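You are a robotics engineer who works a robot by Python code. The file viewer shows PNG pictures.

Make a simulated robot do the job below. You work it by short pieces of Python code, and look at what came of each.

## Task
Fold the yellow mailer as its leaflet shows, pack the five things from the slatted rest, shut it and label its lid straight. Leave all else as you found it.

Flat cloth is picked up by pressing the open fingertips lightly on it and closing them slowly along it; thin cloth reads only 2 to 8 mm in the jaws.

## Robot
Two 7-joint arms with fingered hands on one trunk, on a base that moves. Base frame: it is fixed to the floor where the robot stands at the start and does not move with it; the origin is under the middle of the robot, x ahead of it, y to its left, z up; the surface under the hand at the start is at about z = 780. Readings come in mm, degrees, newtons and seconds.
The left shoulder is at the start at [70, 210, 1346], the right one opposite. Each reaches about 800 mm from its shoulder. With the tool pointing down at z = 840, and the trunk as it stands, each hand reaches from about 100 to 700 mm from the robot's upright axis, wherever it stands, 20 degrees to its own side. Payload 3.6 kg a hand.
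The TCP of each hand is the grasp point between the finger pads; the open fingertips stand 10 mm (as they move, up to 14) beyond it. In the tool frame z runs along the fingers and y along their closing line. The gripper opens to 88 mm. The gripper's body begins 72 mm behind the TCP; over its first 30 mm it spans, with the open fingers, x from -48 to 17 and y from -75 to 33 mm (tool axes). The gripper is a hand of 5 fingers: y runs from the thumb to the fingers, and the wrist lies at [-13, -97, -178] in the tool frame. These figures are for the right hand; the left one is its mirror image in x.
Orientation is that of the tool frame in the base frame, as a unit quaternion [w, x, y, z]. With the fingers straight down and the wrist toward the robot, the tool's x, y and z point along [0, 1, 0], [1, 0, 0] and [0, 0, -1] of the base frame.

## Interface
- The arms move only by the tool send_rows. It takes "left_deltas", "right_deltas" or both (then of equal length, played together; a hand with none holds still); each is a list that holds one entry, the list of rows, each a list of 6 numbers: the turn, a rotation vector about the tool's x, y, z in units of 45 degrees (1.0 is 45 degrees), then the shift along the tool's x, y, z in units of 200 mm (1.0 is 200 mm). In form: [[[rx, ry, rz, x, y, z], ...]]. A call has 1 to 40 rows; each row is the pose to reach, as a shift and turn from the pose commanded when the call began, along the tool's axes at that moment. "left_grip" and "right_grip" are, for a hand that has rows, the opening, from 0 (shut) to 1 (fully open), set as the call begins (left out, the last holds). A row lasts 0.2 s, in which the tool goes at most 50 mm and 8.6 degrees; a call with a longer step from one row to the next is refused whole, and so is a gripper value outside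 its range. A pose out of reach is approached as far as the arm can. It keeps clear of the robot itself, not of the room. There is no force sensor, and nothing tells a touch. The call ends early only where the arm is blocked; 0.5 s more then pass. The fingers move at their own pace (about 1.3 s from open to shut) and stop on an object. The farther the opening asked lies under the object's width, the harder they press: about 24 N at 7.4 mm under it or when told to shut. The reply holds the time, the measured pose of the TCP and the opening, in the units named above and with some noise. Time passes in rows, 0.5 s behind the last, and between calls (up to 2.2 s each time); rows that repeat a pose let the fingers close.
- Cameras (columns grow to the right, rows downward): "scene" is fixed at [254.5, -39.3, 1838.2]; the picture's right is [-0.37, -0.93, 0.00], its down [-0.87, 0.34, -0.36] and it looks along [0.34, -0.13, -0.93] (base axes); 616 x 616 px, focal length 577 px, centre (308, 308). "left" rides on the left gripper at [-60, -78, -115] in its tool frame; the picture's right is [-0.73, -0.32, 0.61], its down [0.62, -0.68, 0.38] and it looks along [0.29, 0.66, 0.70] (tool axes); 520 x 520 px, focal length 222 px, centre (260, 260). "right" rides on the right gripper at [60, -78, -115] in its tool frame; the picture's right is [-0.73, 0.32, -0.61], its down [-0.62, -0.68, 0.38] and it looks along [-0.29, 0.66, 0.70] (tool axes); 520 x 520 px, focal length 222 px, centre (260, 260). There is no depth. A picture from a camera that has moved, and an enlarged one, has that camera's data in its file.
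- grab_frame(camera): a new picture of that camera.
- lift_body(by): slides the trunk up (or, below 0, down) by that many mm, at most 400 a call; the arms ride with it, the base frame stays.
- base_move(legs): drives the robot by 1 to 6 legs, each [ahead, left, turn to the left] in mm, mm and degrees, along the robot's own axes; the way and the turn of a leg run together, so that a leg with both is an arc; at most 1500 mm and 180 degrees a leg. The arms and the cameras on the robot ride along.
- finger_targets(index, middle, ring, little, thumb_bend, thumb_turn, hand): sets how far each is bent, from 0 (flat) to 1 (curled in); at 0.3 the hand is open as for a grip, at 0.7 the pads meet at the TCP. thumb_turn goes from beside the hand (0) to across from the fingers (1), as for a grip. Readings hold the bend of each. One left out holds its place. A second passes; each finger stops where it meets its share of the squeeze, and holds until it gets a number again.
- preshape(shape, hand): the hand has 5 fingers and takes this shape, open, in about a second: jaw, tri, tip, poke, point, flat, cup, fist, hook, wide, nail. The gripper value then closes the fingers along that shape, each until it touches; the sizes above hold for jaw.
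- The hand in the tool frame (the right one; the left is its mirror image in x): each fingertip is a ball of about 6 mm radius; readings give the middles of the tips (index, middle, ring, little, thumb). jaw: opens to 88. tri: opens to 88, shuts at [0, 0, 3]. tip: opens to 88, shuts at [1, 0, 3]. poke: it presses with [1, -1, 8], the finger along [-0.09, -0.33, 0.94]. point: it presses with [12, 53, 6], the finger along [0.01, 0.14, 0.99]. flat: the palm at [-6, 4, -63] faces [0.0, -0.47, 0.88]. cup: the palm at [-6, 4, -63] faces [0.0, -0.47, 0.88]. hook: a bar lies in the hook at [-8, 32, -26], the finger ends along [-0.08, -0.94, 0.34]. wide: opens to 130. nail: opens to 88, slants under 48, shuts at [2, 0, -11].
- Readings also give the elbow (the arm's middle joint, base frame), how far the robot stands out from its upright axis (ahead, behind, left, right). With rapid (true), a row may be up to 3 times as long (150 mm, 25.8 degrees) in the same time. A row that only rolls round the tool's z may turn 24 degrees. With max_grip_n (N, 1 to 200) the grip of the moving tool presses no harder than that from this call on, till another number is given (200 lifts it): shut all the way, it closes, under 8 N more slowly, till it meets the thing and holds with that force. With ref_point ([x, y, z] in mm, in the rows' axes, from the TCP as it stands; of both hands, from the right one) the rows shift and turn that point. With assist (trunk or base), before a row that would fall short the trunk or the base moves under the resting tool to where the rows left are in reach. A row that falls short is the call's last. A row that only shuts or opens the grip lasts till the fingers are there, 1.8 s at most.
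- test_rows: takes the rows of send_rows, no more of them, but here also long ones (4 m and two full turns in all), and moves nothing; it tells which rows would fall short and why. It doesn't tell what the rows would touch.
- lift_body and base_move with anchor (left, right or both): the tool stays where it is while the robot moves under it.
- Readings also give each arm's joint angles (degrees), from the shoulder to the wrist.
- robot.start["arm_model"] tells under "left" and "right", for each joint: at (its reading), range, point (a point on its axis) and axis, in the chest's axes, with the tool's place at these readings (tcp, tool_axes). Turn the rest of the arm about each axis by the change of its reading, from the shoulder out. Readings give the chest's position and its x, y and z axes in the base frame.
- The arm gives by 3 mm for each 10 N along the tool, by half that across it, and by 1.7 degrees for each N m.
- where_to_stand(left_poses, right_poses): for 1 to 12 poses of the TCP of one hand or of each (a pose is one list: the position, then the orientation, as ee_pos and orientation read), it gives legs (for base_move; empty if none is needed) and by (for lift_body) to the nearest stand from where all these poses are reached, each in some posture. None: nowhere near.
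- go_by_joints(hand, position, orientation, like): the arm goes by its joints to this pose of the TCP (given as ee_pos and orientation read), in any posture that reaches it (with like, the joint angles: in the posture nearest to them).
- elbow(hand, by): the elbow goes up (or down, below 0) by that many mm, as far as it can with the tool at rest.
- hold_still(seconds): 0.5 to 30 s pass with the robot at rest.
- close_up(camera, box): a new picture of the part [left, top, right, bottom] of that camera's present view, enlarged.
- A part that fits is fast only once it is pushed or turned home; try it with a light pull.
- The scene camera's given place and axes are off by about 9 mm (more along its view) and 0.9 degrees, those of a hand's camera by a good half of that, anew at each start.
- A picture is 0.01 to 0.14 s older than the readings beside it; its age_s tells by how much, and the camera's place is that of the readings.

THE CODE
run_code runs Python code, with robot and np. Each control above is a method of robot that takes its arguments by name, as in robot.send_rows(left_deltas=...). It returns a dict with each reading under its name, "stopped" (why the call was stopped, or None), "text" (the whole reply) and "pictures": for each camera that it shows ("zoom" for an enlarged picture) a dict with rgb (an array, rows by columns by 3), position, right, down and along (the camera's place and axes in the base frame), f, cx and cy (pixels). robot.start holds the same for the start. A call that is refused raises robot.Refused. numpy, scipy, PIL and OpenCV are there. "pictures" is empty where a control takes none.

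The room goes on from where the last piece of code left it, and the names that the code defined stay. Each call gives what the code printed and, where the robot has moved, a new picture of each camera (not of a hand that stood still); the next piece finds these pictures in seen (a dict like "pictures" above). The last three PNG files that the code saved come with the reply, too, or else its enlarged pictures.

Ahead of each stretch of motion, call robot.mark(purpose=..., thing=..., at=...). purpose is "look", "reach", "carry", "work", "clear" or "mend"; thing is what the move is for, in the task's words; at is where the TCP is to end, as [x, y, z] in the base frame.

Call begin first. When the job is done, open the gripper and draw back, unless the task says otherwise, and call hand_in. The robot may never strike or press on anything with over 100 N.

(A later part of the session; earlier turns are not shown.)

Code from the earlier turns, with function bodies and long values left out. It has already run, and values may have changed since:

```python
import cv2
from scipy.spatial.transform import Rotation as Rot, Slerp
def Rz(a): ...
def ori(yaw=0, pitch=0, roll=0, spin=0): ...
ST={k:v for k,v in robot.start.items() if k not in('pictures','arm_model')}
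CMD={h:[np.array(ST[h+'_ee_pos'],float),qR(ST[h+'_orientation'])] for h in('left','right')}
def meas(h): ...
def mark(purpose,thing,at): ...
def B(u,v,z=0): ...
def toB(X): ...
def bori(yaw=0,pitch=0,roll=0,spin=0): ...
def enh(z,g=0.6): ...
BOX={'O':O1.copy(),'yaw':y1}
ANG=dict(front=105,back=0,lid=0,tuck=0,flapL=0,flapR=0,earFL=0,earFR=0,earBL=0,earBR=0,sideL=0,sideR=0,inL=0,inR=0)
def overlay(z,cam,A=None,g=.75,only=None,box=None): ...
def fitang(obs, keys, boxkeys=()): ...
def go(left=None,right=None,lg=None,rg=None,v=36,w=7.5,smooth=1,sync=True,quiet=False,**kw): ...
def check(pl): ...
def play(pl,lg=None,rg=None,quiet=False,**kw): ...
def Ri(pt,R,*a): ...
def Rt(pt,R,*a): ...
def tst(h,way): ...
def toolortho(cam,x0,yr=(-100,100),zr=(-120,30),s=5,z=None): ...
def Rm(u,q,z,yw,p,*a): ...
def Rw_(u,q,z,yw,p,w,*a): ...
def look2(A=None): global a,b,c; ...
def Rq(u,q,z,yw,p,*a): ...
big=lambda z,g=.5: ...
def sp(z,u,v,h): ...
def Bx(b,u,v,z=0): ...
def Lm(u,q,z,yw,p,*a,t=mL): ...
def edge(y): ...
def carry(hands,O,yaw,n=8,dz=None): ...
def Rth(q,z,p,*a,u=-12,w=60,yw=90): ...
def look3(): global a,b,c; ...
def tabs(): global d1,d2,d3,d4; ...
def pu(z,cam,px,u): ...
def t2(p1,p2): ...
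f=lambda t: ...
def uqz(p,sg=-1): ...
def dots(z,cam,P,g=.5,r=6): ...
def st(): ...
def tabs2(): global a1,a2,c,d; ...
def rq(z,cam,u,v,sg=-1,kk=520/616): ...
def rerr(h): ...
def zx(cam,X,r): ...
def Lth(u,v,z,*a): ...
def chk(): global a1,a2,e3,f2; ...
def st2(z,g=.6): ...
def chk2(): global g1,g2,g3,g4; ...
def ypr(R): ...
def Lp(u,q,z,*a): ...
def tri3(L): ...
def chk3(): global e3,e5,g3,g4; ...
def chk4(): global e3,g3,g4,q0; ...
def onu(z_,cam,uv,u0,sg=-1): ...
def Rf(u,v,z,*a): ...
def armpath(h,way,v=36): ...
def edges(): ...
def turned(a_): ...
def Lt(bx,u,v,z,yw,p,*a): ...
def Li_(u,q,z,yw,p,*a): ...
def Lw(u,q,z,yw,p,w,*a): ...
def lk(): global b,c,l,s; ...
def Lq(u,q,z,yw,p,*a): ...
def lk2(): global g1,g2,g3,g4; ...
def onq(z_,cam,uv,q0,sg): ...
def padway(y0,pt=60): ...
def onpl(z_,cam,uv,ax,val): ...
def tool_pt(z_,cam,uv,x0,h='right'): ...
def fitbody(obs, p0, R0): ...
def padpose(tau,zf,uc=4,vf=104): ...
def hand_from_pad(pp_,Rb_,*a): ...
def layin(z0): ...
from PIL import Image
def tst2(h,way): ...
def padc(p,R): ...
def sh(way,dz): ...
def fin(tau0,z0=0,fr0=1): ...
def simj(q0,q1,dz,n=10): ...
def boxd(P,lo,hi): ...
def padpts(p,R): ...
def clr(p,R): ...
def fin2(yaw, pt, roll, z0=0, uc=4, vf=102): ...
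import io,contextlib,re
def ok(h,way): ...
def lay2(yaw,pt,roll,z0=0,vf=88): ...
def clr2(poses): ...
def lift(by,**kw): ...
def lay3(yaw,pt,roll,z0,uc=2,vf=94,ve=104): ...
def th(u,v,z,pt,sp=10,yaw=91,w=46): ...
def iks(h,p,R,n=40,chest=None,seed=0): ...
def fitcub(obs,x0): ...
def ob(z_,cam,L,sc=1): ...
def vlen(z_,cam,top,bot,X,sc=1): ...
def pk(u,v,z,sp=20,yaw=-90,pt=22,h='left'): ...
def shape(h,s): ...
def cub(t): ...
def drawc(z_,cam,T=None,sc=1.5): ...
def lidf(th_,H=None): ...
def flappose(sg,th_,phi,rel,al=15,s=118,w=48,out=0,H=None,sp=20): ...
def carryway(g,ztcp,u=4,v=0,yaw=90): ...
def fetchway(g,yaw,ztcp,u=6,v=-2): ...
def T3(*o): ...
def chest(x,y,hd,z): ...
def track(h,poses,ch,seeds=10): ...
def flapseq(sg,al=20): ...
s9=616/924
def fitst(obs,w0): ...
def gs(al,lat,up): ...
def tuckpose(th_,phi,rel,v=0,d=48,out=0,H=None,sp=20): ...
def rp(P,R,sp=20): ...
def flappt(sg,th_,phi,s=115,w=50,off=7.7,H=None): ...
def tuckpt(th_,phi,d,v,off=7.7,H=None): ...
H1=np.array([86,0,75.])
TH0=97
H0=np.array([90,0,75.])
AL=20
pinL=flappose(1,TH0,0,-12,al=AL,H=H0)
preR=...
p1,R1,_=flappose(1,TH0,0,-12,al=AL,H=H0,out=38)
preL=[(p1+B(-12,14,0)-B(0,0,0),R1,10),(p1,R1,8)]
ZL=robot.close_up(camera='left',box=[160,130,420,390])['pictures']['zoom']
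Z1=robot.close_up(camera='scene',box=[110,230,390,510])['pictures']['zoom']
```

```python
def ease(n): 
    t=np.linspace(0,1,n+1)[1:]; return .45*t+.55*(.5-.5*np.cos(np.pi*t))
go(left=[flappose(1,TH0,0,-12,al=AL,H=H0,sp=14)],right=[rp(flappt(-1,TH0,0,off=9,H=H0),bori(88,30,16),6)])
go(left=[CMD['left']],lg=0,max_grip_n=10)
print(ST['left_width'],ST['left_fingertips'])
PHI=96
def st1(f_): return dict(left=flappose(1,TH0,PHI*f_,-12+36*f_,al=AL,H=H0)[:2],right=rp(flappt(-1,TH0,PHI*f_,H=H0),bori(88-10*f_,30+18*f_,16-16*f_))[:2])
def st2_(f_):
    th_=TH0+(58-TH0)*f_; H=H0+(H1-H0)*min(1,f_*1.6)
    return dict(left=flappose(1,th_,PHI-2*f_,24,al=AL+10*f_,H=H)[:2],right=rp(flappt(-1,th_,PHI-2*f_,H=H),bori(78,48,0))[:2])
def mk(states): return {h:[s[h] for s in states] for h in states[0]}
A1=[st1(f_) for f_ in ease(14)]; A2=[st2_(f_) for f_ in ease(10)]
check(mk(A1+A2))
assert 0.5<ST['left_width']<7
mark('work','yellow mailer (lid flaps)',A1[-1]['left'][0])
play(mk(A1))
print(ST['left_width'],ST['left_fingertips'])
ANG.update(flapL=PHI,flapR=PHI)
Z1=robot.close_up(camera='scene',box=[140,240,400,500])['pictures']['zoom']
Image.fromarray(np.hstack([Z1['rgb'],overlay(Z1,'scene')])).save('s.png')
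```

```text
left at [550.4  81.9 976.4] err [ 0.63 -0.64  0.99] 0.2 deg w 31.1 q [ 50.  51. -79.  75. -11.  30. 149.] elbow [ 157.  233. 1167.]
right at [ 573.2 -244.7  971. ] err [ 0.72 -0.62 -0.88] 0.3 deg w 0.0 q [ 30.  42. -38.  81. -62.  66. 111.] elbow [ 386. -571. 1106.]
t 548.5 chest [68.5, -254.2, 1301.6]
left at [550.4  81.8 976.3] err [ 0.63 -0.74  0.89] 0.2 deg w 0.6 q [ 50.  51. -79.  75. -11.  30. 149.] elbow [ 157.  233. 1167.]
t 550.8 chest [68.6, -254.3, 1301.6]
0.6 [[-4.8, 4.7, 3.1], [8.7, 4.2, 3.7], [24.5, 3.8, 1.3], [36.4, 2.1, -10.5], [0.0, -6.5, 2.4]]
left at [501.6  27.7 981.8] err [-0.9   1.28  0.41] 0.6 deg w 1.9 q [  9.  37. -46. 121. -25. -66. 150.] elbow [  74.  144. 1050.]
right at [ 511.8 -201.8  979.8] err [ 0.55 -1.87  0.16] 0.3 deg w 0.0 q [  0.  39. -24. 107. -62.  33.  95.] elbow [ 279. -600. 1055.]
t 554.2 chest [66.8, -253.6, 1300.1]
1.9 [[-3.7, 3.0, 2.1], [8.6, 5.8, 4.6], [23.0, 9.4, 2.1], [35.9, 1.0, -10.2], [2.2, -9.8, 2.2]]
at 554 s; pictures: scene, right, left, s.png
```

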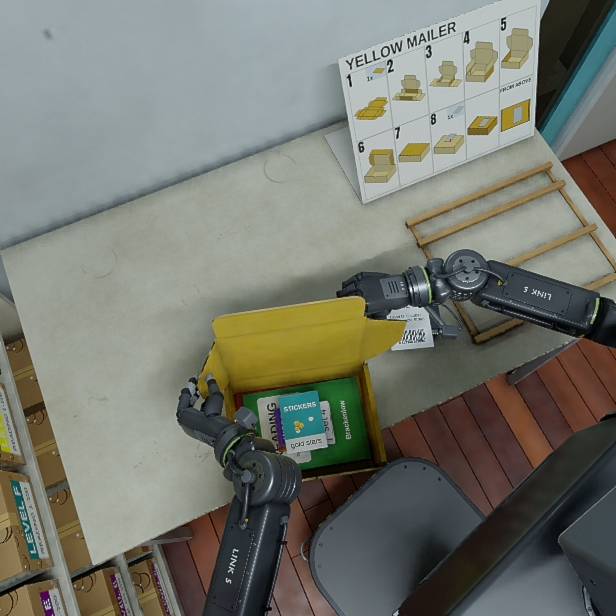

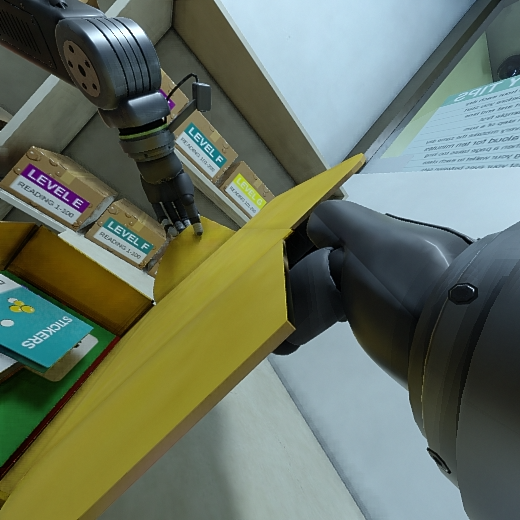

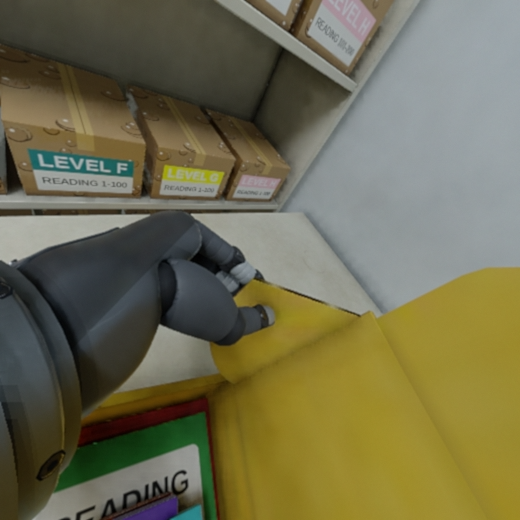

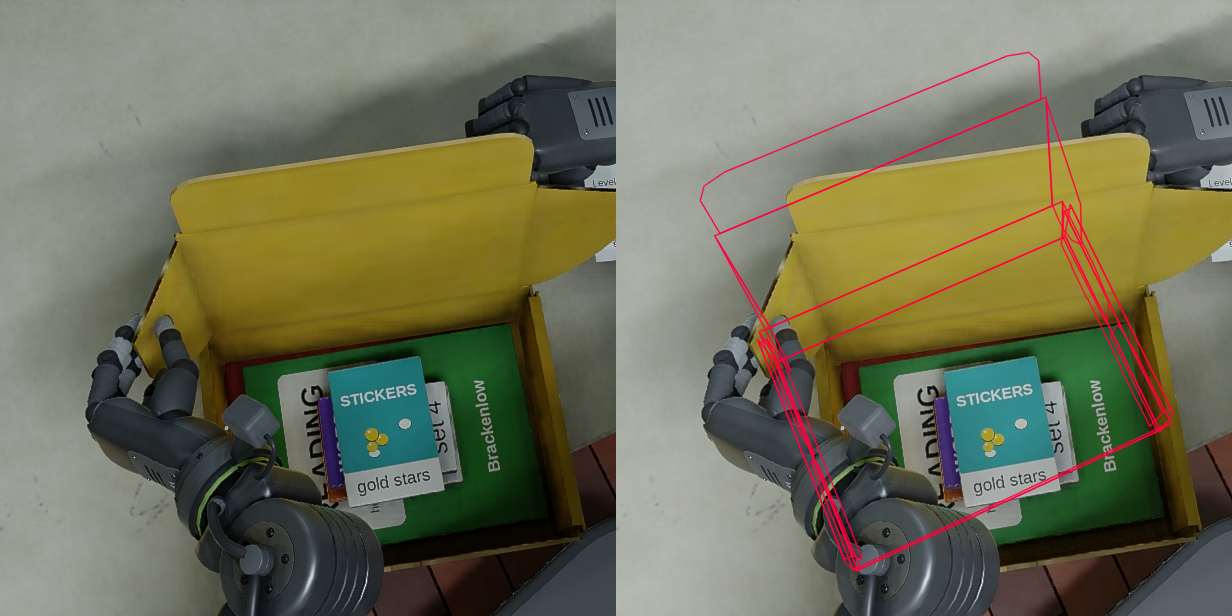

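```python
Z1=robot.close_up(camera='scene',box=[170,260,430,520])['pictures']['zoom']
ZR=robot.close_up(camera='right',box=[0,120,400,520])['pictures']['zoom']
ZL=robot.close_up(camera='left',box=[120,200,440,520])['pictures']['zoom']
Image.fromarray(cv2.resize(enh(Z1,.8),(1232,1232),interpolation=cv2.INTER_CUBIC)).save('a.png')
Image.fromarray(np.hstack([cv2.resize(enh(ZR,.8),(924,924),interpolation=cv2.INTER_CUBIC),cv2.resize(enh(ZL,.8),(924,924),interpolation=cv2.INTER_CUBIC)])).save('b.png')
```

```text
at 554 s; pictures: a.png, b.png
```

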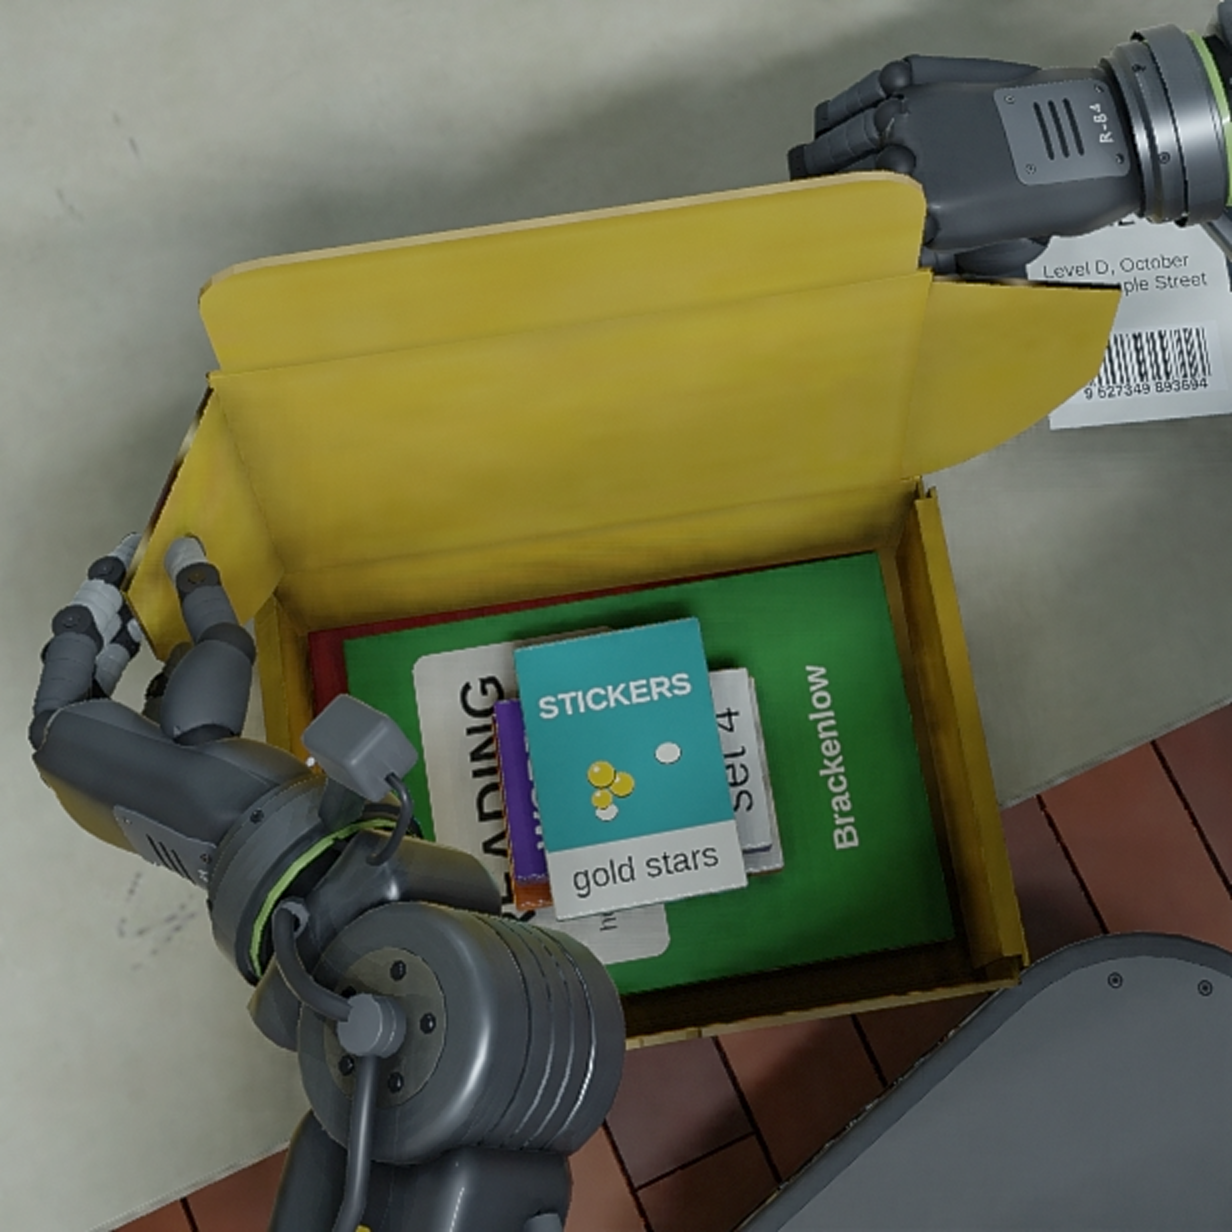

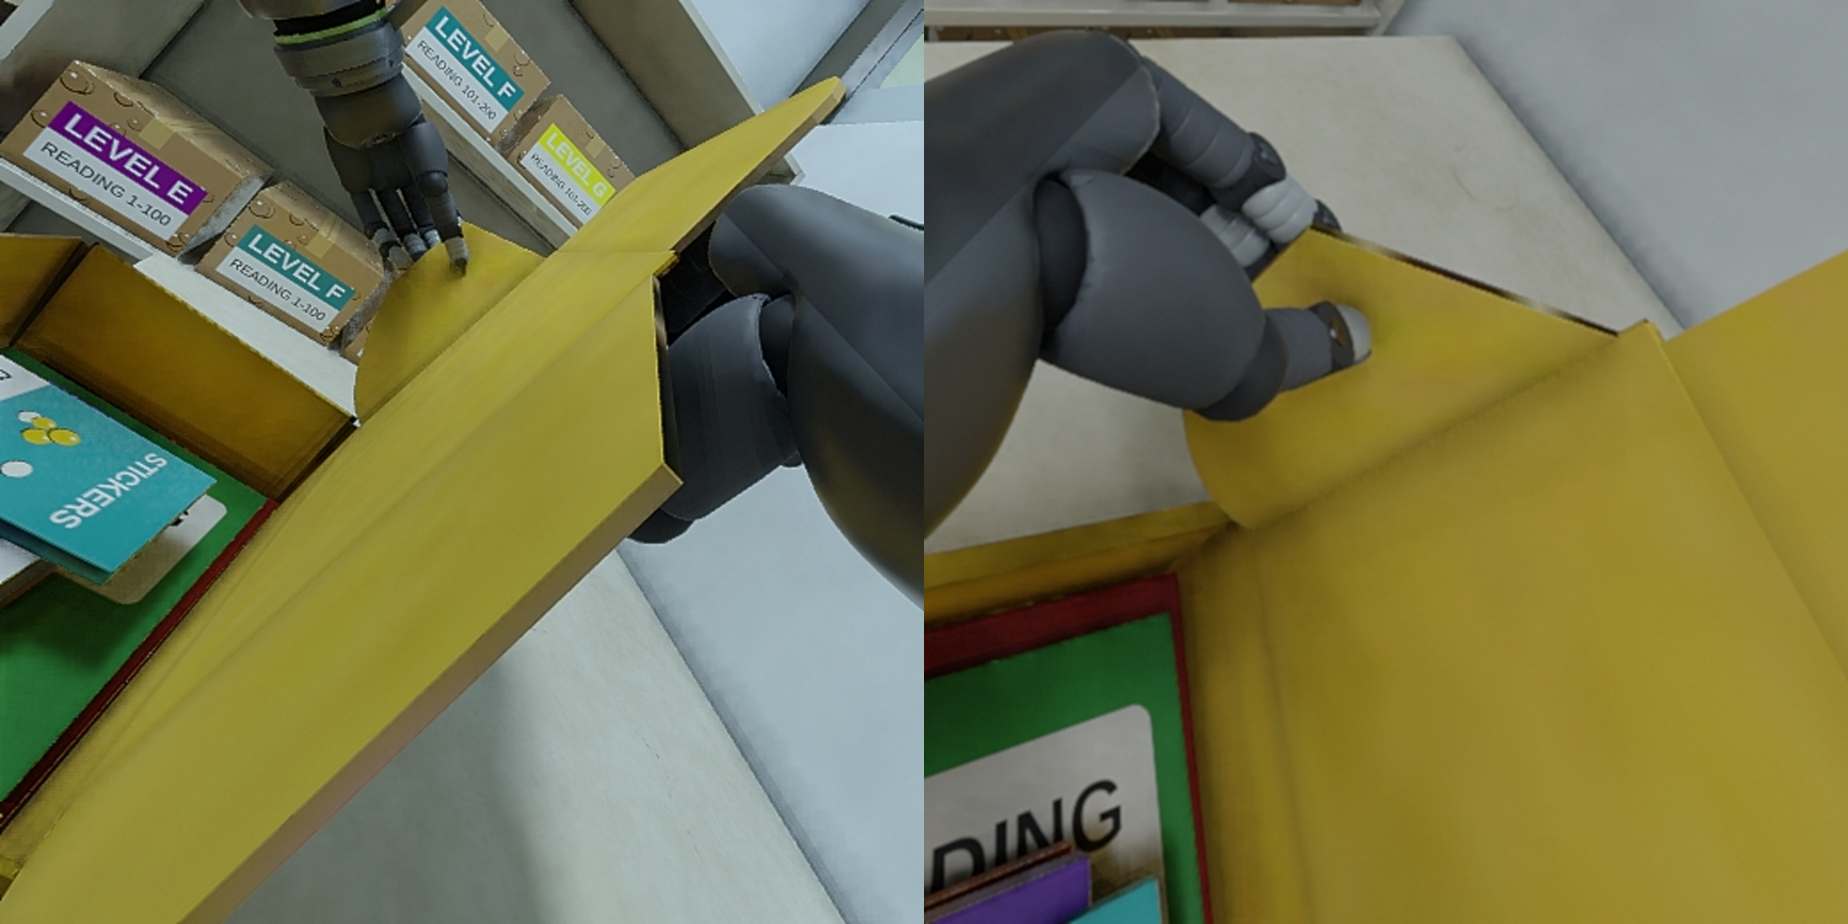

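```python
BOX0={k:(v.copy() if hasattr(v,'copy') else v) for k,v in BOX.items()}; ANG0=dict(ANG)
a=.5; b=520/924
ANG.update(flapL=50,flapR=3)
obs=[(Z1,'scene',(210*a,375*a),'lid',(165,113.5)),(Z1,'scene',(931*a,270*a),'lid',(165,-113.5)),(Z1,'scene',(1121*a,289*a),'flapR',(66.5,136)),(Z1,'scene',(126*a,595*a),'flapL',(66.5,-136)),
(Z1,'scene',(920*a,478*a),'back',(75,-122)),(Z1,'scene',(1020*a,984*a),'front',(75.5,122)),(Z1,'scene',(1028*a,958*a),'sideR',(75.5,-86)),(Z1,'scene',(936*a,488*a),'sideR',(75.5,86)),
(ZL,'left',((1311-924)*b,228*b),'flapL',(66.5,-136)),(ZL,'left',((1648-924)*b,321*b),'lid',(165,113.5)),
(ZR,'right',(674*b,255*b),'lid',(165,-113.5)),(ZR,'right',(673*b,473*b),'flapR',(66.5,136)),(ZR,'right',(464*b,222*b),'flapL',(66.5,-136)),(ZR,'right',(85*b,242*b),'front',(75.5,-122))]
fitang(obs,['back','lid','flapL','flapR','front'],('x','y','yaw'))
for h in('left','right'):
    p,R=meas(h); print(h,toB(p),[toB(p+R@np.array(t)).round(0).tolist() for t in ST[h+'_fingertips']])
Image.fromarray(np.hstack([overlay(Z1,'scene'),cv2.resize(overlay(ZR,'right'),(616,616))])).save('s.png')
```

```text
{'back': 86.7, 'lid': -4.7, 'flapL': 57.8, 'flapR': 2.2, 'front': 83.7} {'O': array([403.78, -95.28, 782.4 ]), 'yaw': np.float64(-13.807363030389519), 'tilt': 0, 'roll': 0} res [0.7  1.57 1.67 0.63 0.18 0.68 1.31 1.67 1.65 2.72 3.78 2.74 1.62 0.63]
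left [ 65.65 142.78 199.4 ] [[69.0, 146.0, 201.0], [66.0, 147.0, 189.0], [58.0, 148.0, 176.0], [41.0, 139.0, 172.0], [67.0, 133.0, 198.0]]
right [130.32 -77.66 197.4 ] [[128.0, -75.0, 196.0], [140.0, -108.0, 222.0], [154.0, -114.0, 224.0], [164.0, -119.0, 227.0], [127.0, -105.0, 219.0]]
at 554 s; pictures: s.png
```

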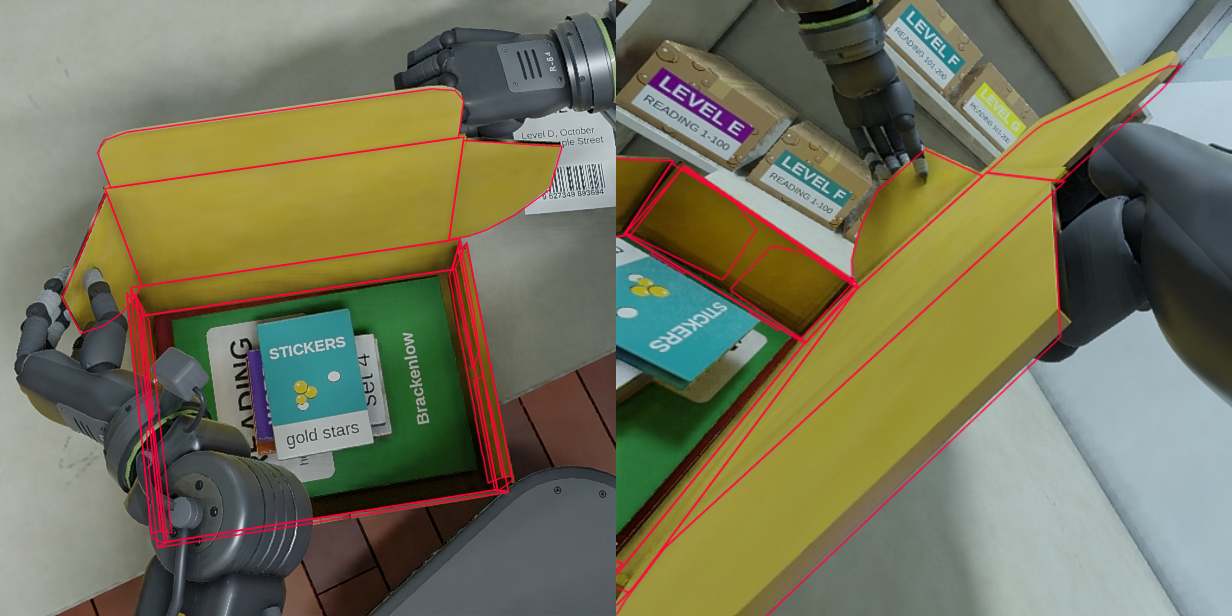

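```python
@contextlib.contextmanager
def atbox(x,y,yaw):
    old={k:(v.copy() if hasattr(v,'copy') else v) for k,v in BOX.items()}; BOX['O']=np.array([x,y,782.4]); BOX['yaw']=yaw
    try: yield
    finally: BOX.update(old)
def seqs(al=20,psi=68):
    L=[flappose(1,98,58,-30,al=al,H=H0)]; R=[flappose(-1,98,0,-15,al=al,H=H0,out=40),flappose(-1,98,0,-15,al=al,H=H0)]
    for f_ in np.linspace(0,1,4)[1:]: R.append(flappose(-1,98,45*f_,-15-12*f_,al=al,H=H0))
    for f_ in np.linspace(0,1,4)[1:]:
        R.append(flappose(-1,98,45+51*f_,-27+(96-psi+27)*f_,al=al,H=H0)); L.append(flappose(1,98,58+38*f_,-30+(96-psi+30)*f_,al=al,H=H0))
    for f_ in np.linspace(0,1,4)[1:]:
        for S,sg in((L,1),(R,-1)): S.append(flappose(sg,98-40*f_,96-2*f_,96-psi,al=al+10*f_,H=H1))
    for S,sg in((L,1),(R,-1)): S.append(flappose(sg,58,92,96-psi,al=al+10,H=H1,out=30))
    return L,R
pR,RR=CMD['right']
for bx in[(490,-112,15),(510,-105,18),(520,-115,22),(540,-100,20),(490,-125,24)]:
    with atbox(*bx):
        L,R=seqs(); pre=[(pR+[20,-110,30],RR),(R[0][0]+[-5,-15,20],R[0][1])]
        print(bx,'L',ok('left',L)[:110]); print('     R',ok('right',pre+R)[:150])
Image.new('RGB',(8,8)).save('s.png')
```

```text
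(490, -112, 15) L row 12, 13, 14, 15 (row 12: joint 7 at its end (1 is at the shoulder); short by 8.0 mm and 3.0 degrees; anothe
     R OK
(510, -105, 18) L row 13, 14, 15, 16 (row 13: joint 7 at its end (1 is at the shoulder); short by 10.0 mm and 4.0 degrees; anoth
     R  row 33, 34, 35, 36 (row 33: joint 7 at its end (1 is at the shoulder); short by 8.0 mm and 3.0 degrees; another posture of the arm reaches the last p
(520, -115, 22) L row 13, 14, 15, 16 (row 13: joint 7 at its end (1 is at the shoulder); short by 10.0 mm and 4.0 degrees; anoth
     R  row 33, 34, 35, 36 (row 33: joint 7 at its end (1 is at the shoulder); short by 6.0 mm and 2.0 degrees; another posture of the arm reaches the last p
(540, -100, 20) L row 13, 14, 15, 16 (row 13: joint 7 at its end (1 is at the shoulder); short by 7.0 mm and 3.0 degrees; anothe
     R  row 33, 34, 35, 36 (row 33: joint 7 at its end (1 is at the shoulder); short by 6.0 mm and 2.0 degrees; another posture of the arm reaches the last p
(490, -125, 24) L row 13, 14, 15, 16 (row 13: joint 7 at its end (1 is at the shoulder); short by 13.0 mm and 5.0 degrees; anoth
     R  row 33, 34, 35, 36 (row 33: joint 7 at its end (1 is at the shoulder); short by 7.0 mm and 3.0 degrees; another posture of the arm reaches the last p
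at 554 s; pictures: scene, s.png
```

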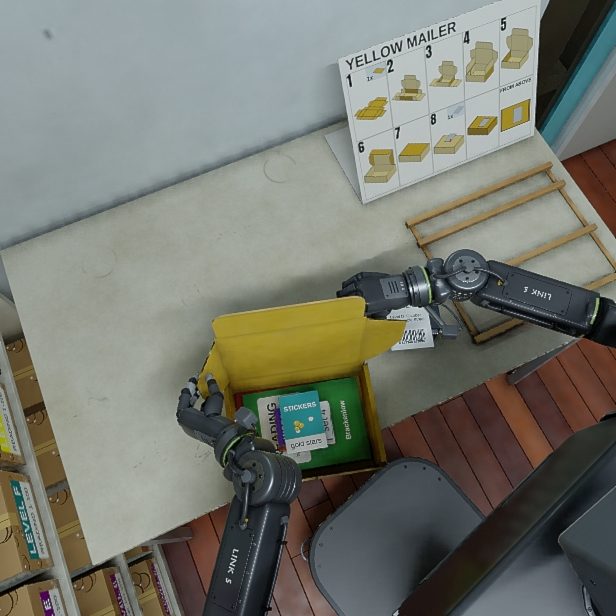

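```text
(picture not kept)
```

```python
def seqs(al=20,psi=68,dal=15,th1=58):
    L=[flappose(1,98,58,-30,al=al,H=H0)]; R=[flappose(-1,98,0,-15,al=al,H=H0,out=40),flappose(-1,98,0,-15,al=al,H=H0)]
    for f_ in np.linspace(0,1,4)[1:]: R.append(flappose(-1,98,45*f_,-15-12*f_,al=al,H=H0))
    for f_ in np.linspace(0,1,4)[1:]:
        R.append(flappose(-1,98,45+51*f_,-27+(96-psi+27)*f_,al=al,H=H0)); L.append(flappose(1,98,58+38*f_,-30+(96-psi+30)*f_,al=al,H=H0))
    for f_ in np.linspace(0,1,4)[1:]:
        for S,sg in((L,1),(R,-1)): S.append(flappose(sg,98-(98-th1)*f_,96-2*f_,96-psi,al=al+dal*f_,H=H1))
    for S,sg in((L,1),(R,-1)): S.append(flappose(sg,th1,92,96-psi,al=al+dal,H=H1,out=30))
    return L,R
def boxpath(target,n):
    pb=toB(CMD['left'][0]); Rb=Rz(-BOX['yaw'])@CMD['left'][1]; P0=CMD['left'][0]
    with atbox(*target): P1=B(*pb)
    out=[]
    for t in ease(n):
        yaw=BOX['yaw']+(target[2]-BOX['yaw'])*t; O=P0+(P1-P0)*t-Rz(yaw)@pb; out.append((O[0],O[1],yaw))
    return out,pb,Rb
PUSH=np.array([-98,-104,55.])
for bx in[(490,-110,12),(490,-112,15),(500,-110,18)]:
  for dal in(15,22):
    path,pb,Rb=boxpath(bx,6); Lw=[]; Rw=[rp((136,-150,200),bori(90,45,0)),rp((125,-218,200),bori(95,38,0)),rp((10,-218,170),bori(95,28,-8)),rp((-118,-150,105),bori(92,22,-16)),rp(PUSH+[-16,0,0],bori(90,22,-20))]
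    for b_ in path:
        with atbox(*b_): Lw.append((B(*pb),Rz(BOX['yaw'])@Rb)); Rw.append(rp(PUSH,ori(80,22,-20)))
    with atbox(*bx):
        L,R=seqs(dal=dal); mid=[rp(PUSH+[-20,-10,40],ori(80,22,-15)),(B(-20,-225,175),Slerp([0,1],Rot.from_matrix([ori(80,22,-15),R[0][1]]))(.6).as_matrix())]
        print(bx,dal,'L',ok('left',Lw+L)[:110]); print('     R',ok('right',Rw)[:100],'|',ok('right',Rw+mid+R)[:150])
Image.new('RGB',(8,8)).save('s.png')
```

```text
(490, -110, 12) 15 L row 15, 16, 17 (row 15: joint 7 at its end (1 is at the shoulder); short by 15.0 mm and 4.0 degrees; another p
     R OK | OK
(490, -110, 12) 22 L OK
     R OK | OK
(490, -112, 15) 15 L row 16, 17, 18 (row 16: joint 7 at its end (1 is at the shoulder); short by 18.0 mm and 5.0 degrees; another p
     R OK | OK
(490, -112, 15) 22 L row 18 (row 18: joint 7 at its end (1 is at the shoulder); short by 9.0 mm and 1.0 degrees; another posture of
     R OK | OK
(500, -110, 18) 15 L row 16, 17, 18 (row 16: joint 7 at its end (1 is at the shoulder); short by 18.0 mm and 5.0 degrees; another p
     R OK | OK
(500, -110, 18) 22 L row 17, 18 (row 17: joint 7 at its end (1 is at the shoulder); short by 5.0 mm and 0.0 degrees; another postur
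     R OK | OK
at 554 s; pictures: scene, s.png
```

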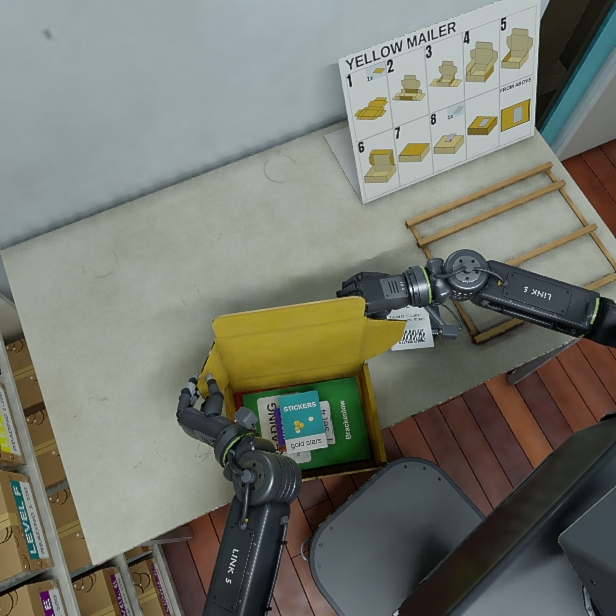

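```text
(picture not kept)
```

```python
bx=(490,-108,11); path,pb,Rb=boxpath(bx,14); RP=ori(80,22,-20)
Rw=[rp((138,-150,200),bori(90,45,0),30),rp((125,-220,200),bori(95,38,0),36),rp((10,-220,170),bori(95,28,-8),42),rp((-120,-150,108),bori(93,22,-16),40),rp(PUSH+[-18,0,2],RP,28),rp(PUSH+[-3,0,0],RP,10)]
S=[]
for b_ in path:
    with atbox(*b_): S.append(dict(left=(B(*pb),Rz(BOX['yaw'])@Rb),right=rp(PUSH+[2,0,0],RP)[:2]))
mark('mend','yellow mailer',S[-1]['right'][0])
go(right=Rw,w=7)
pl=mk(S); check(pl); play(pl)
BOX['O']=np.array([bx[0],bx[1],782.4]); BOX['yaw']=bx[2]
Z1=robot.close_up(camera='scene',box=[140,210,420,490])['pictures']['zoom']
Image.fromarray(cv2.resize(overlay(Z1,'scene'),(1232,1232),interpolation=cv2.INTER_CUBIC)).save('s.png')
```

```text
right at [ 282.7 -171.   840.8] err [0.18 1.62 0.61] 0.2 deg w 0.0 q [ -7.  38. -73. 118. -51. -35.  44.] elbow [ 223. -600. 1042.]
t 558.5 chest [65.2, -254.4, 1299.4]
left at [527.1  43.7 983. ] err [-1.45 -0.19  1.61] 0.2 deg w 1.6 q [  4.   6. -31. 109. -48. -75. 143.] elbow [103.  -4. 998.]
right at [ 416.3 -229.9  838.7] err [-0.95 -1.05 -1.49] 0.2 deg w 0.0 q [  5.  51. -66. 114. -38. -20.  50.] elbow [ 294. -633. 1088.]
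t 562.9 chest [65.6, -255.1, 1300.9]
at 563 s; pictures: scene, right, left, s.png
```

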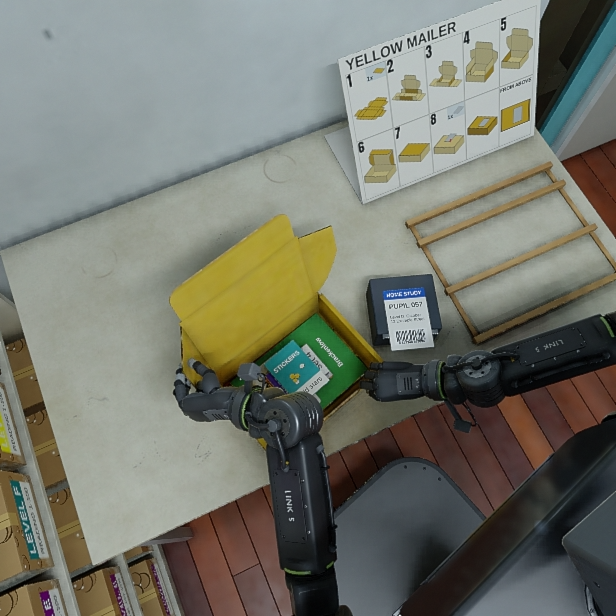

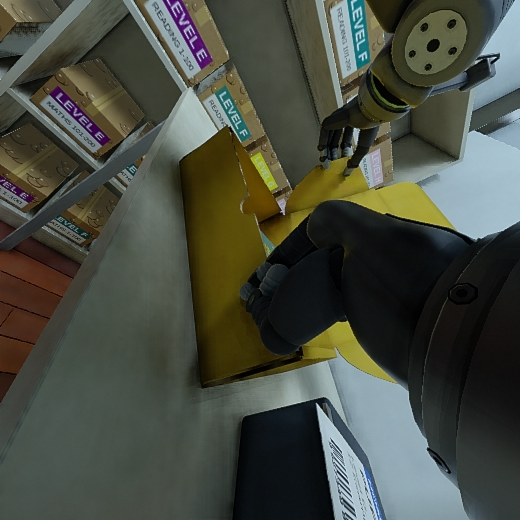

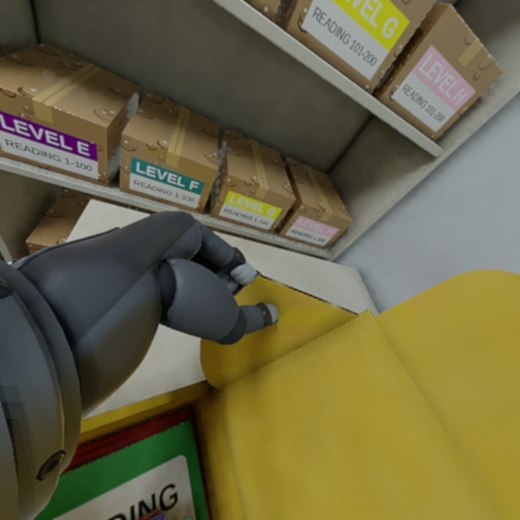

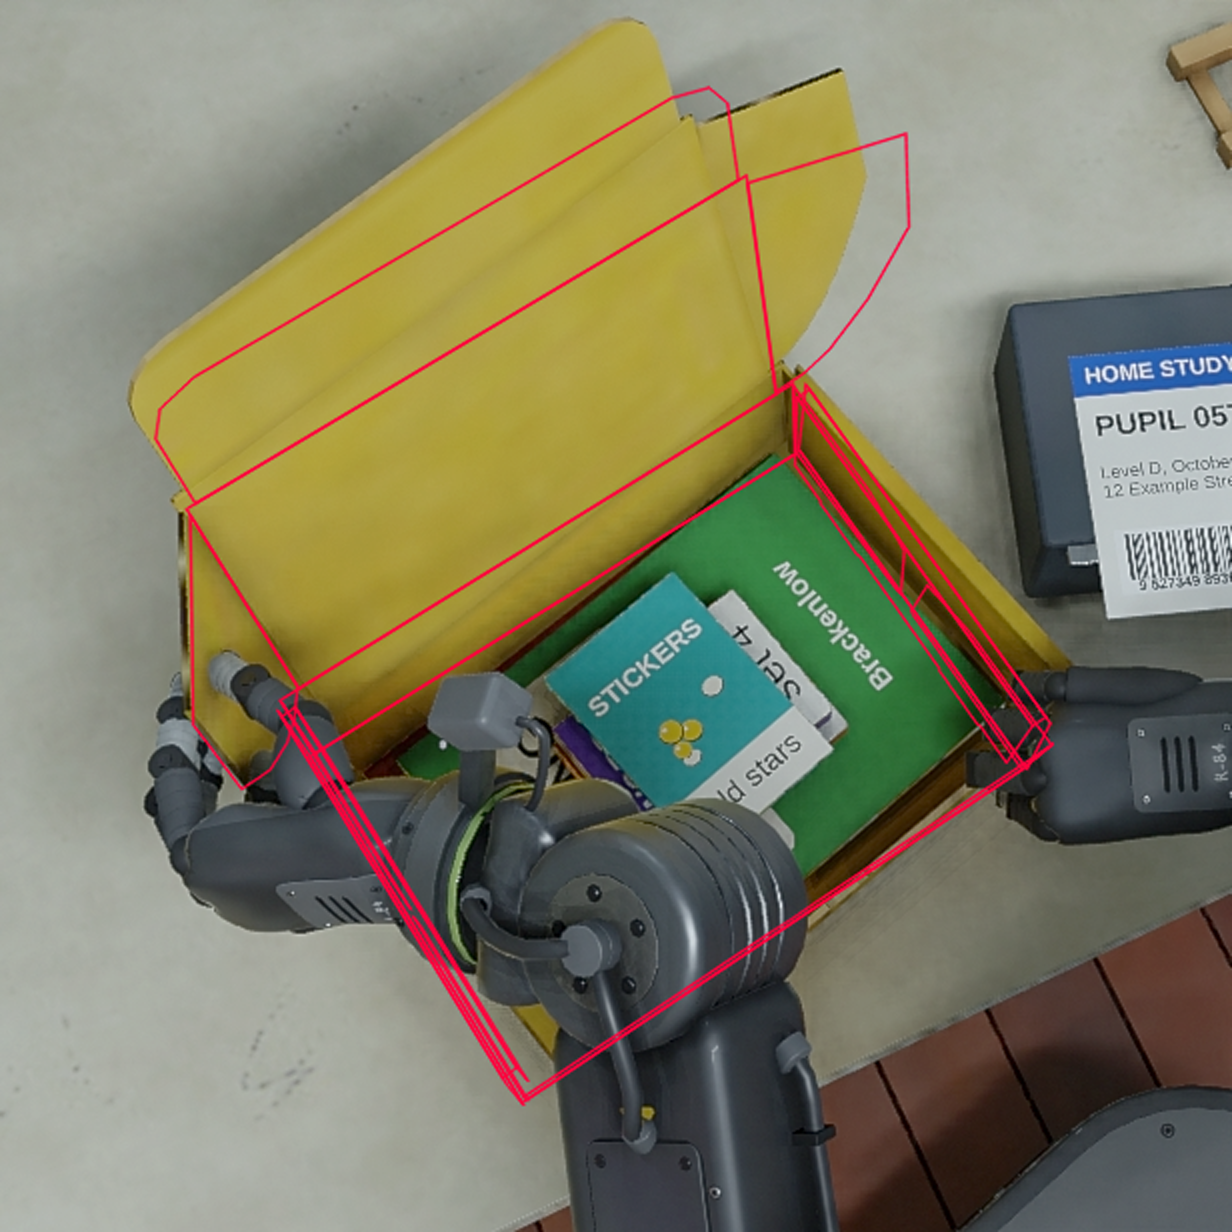

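```python
ZL=robot.close_up(camera='left',box=[120,200,440,520])['pictures']['zoom']
ZR=robot.close_up(camera='right',box=[150,110,450,410])['pictures']['zoom']
Image.fromarray(cv2.resize(enh(Z1,.8),(1232,1232),interpolation=cv2.INTER_CUBIC)).save('a.png')
Image.fromarray(np.hstack([cv2.resize(enh(ZR,.7),(924,924),interpolation=cv2.INTER_CUBIC),cv2.resize(enh(ZL,.8),(924,924),interpolation=cv2.INTER_CUBIC)])).save('b.png')
```

```text
at 563 s; pictures: a.png, b.png
```

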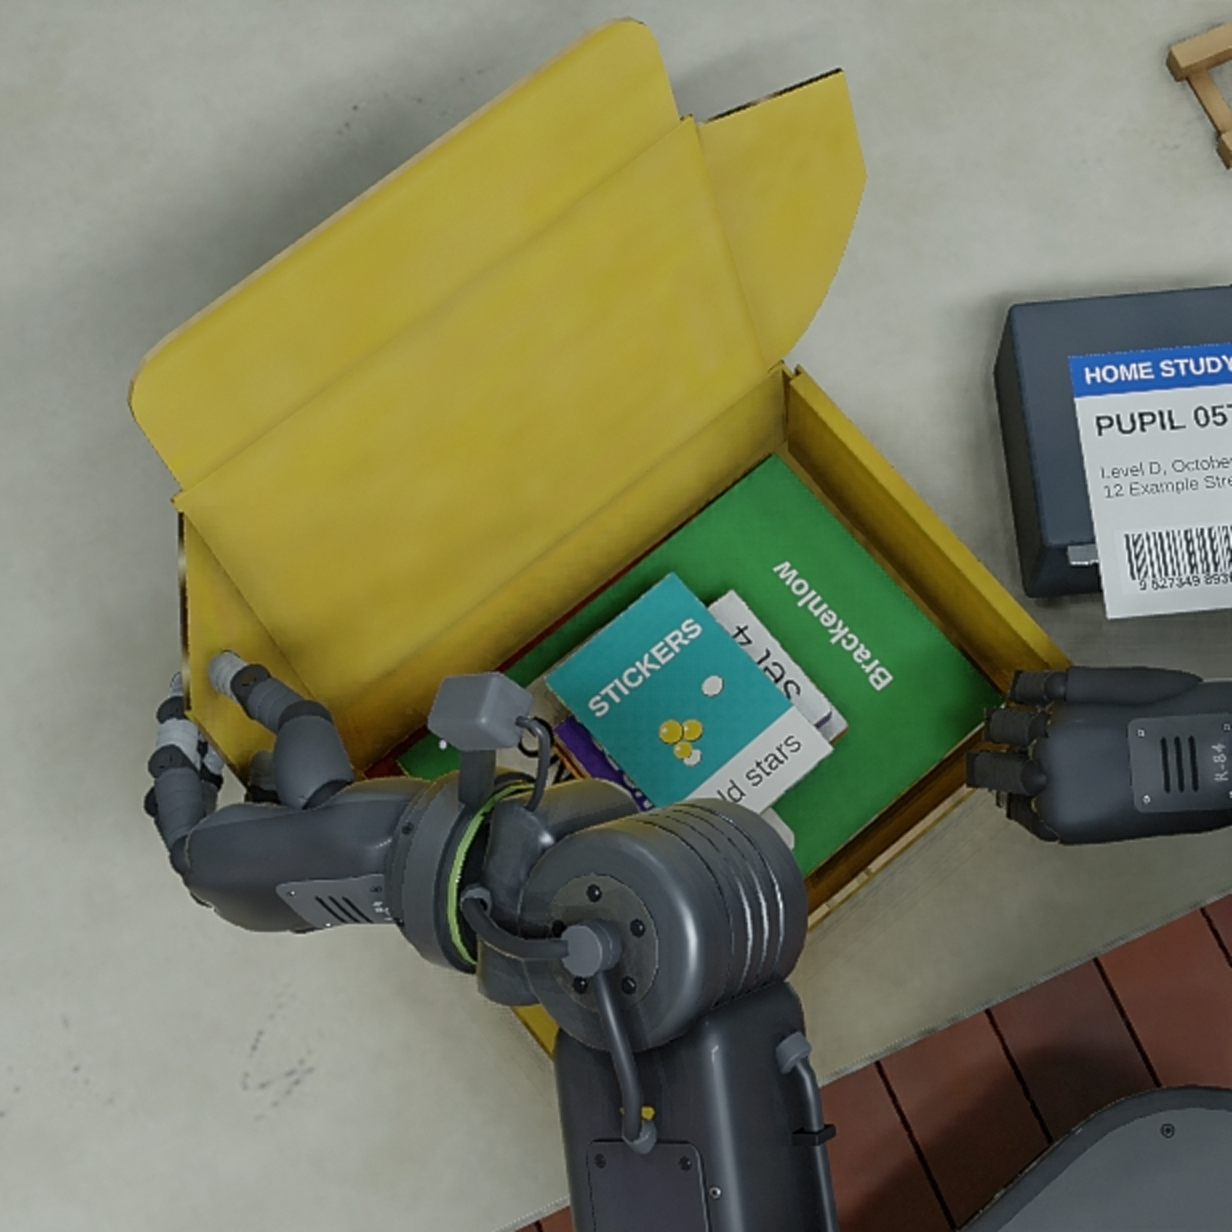

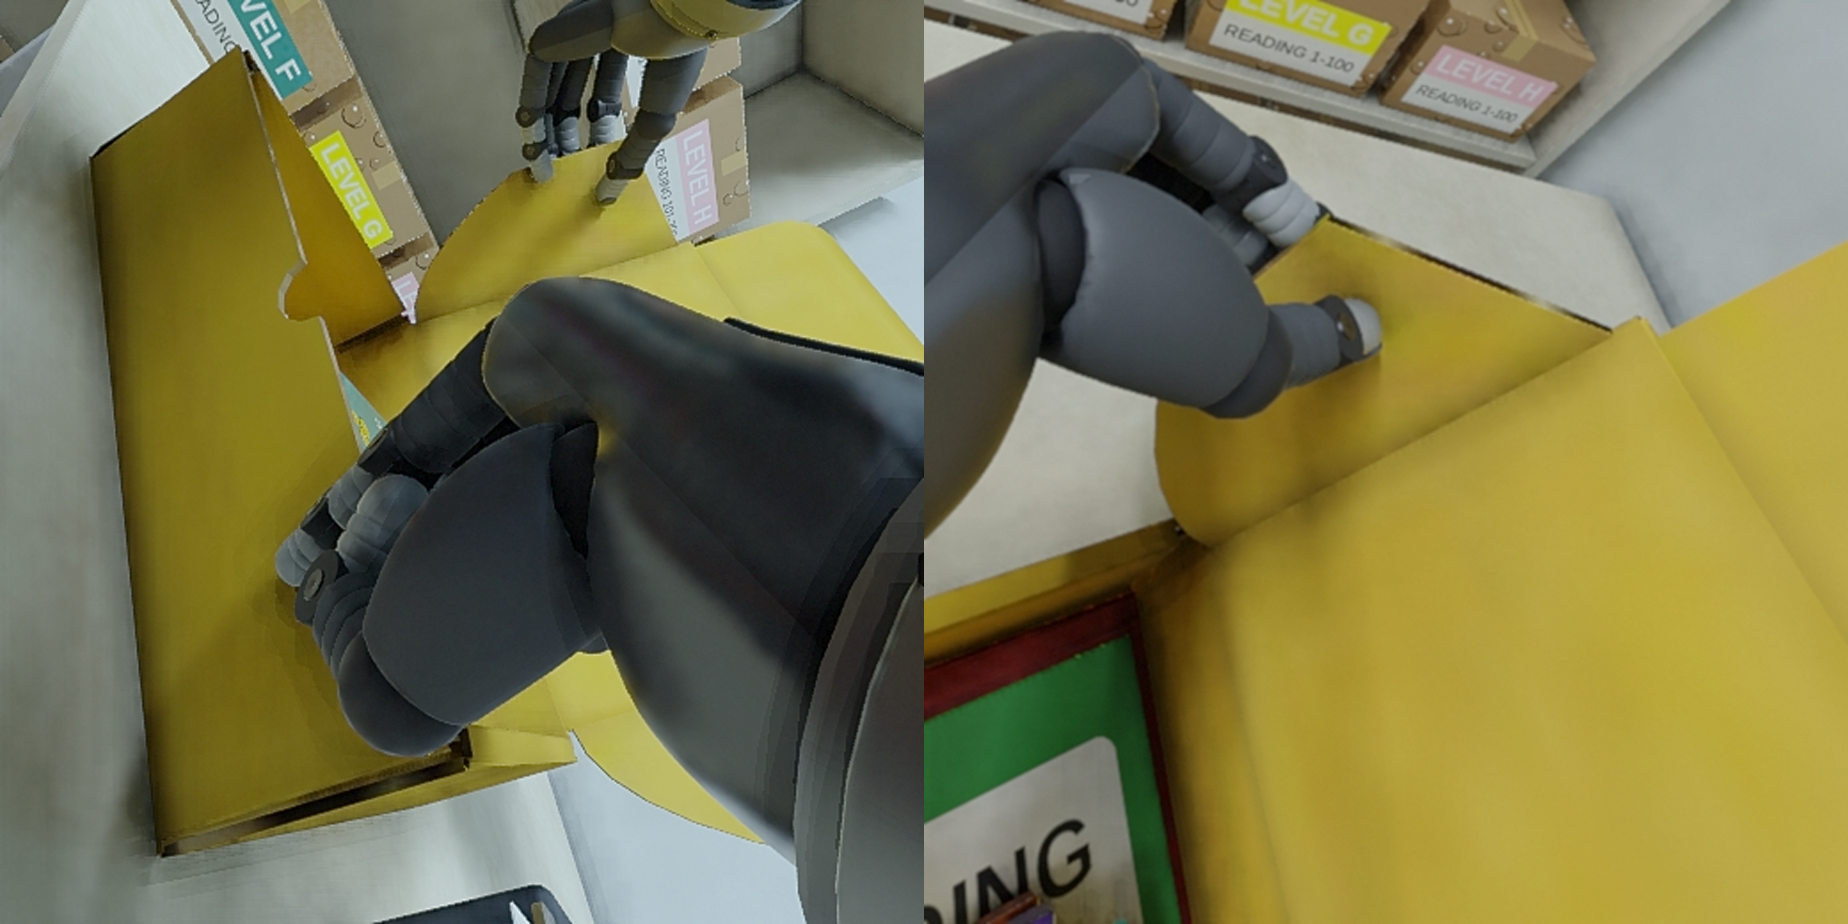

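```python
obs=[(Z1,'scene',(173*a,499*a),'lid',(165,113.5)),(Z1,'scene',(692*a,116*a),'lid',(165,-113.5)),(Z1,'scene',(841*a,71*a),'flapR',(66.5,136)),(Z1,'scene',(185*a,712*a),'flapL',(66.5,-136)),
(Z1,'scene',(782*a,362*a),'back',(75,-122)),(Z1,'scene',(800*a,366*a),'sideR',(75.5,86)),
(ZL,'left',((1330-924)*b,217*b),'flapL',(66.5,-136)),(ZL,'left',((1642-924)*b,318*b),'lid',(165,113.5)),
(ZR,'right',(239*b,48*b),'front',(75.5,-122)),(ZR,'right',(90*b,156*b),'floor',(-86,124,-2)),(ZR,'right',(162*b,856*b),'floor',(-86,-124,-2)),(ZR,'right',(690*b,243*b),'lid',(165,113.5)),(ZR,'right',(574*b,760*b),'sideR',(75.5,86))]
fitang(obs,['back','lid','flapL','flapR','front'],('x','y','yaw'))
for h in('left','right'):
    p,R=meas(h); print(h,toB(p),[toB(p+R@np.array(t)).round(0).tolist() for t in ST[h+'_fingertips']])
print(ST['left_fingertips'])
Image.fromarray(np.hstack([overlay(Z1,'scene'),cv2.resize(overlay(ZR,'right'),(616,616)),cv2.resize(overlay(ZL,'left'),(616,616))])).save('s.png')
```

```text
{'back': 84.2, 'lid': -10.2, 'flapL': 52.0, 'flapR': 1.4, 'front': 84.4} {'O': array([ 487.17, -120.66,  782.4 ]), 'yaw': np.float64(17.440289771091784), 'tilt': 0, 'roll': 0} res [1.18 2.34 0.24 1.6  0.89 1.12 1.68 3.5  2.71 1.71 1.6  1.97 2.28]
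left [ 87.36 144.84 200.6 ] [[92.0, 148.0, 204.0], [86.0, 148.0, 190.0], [78.0, 153.0, 178.0], [63.0, 144.0, 173.0], [88.0, 136.0, 202.0]]
right [-100.35  -82.97   56.3 ] [[-100.0, -79.0, 54.0], [-113.0, -95.0, 92.0], [-107.0, -106.0, 101.0], [-103.0, -113.0, 109.0], [-121.0, -86.0, 84.0]]
[[-5.6, 3.3, 2.4], [9.9, 4.4, 3.0], [23.4, 10.3, -0.3], [35.9, 1.0, -10.2], [-0.4, -8.8, 1.7]]
at 563 s; pictures: s.png
```

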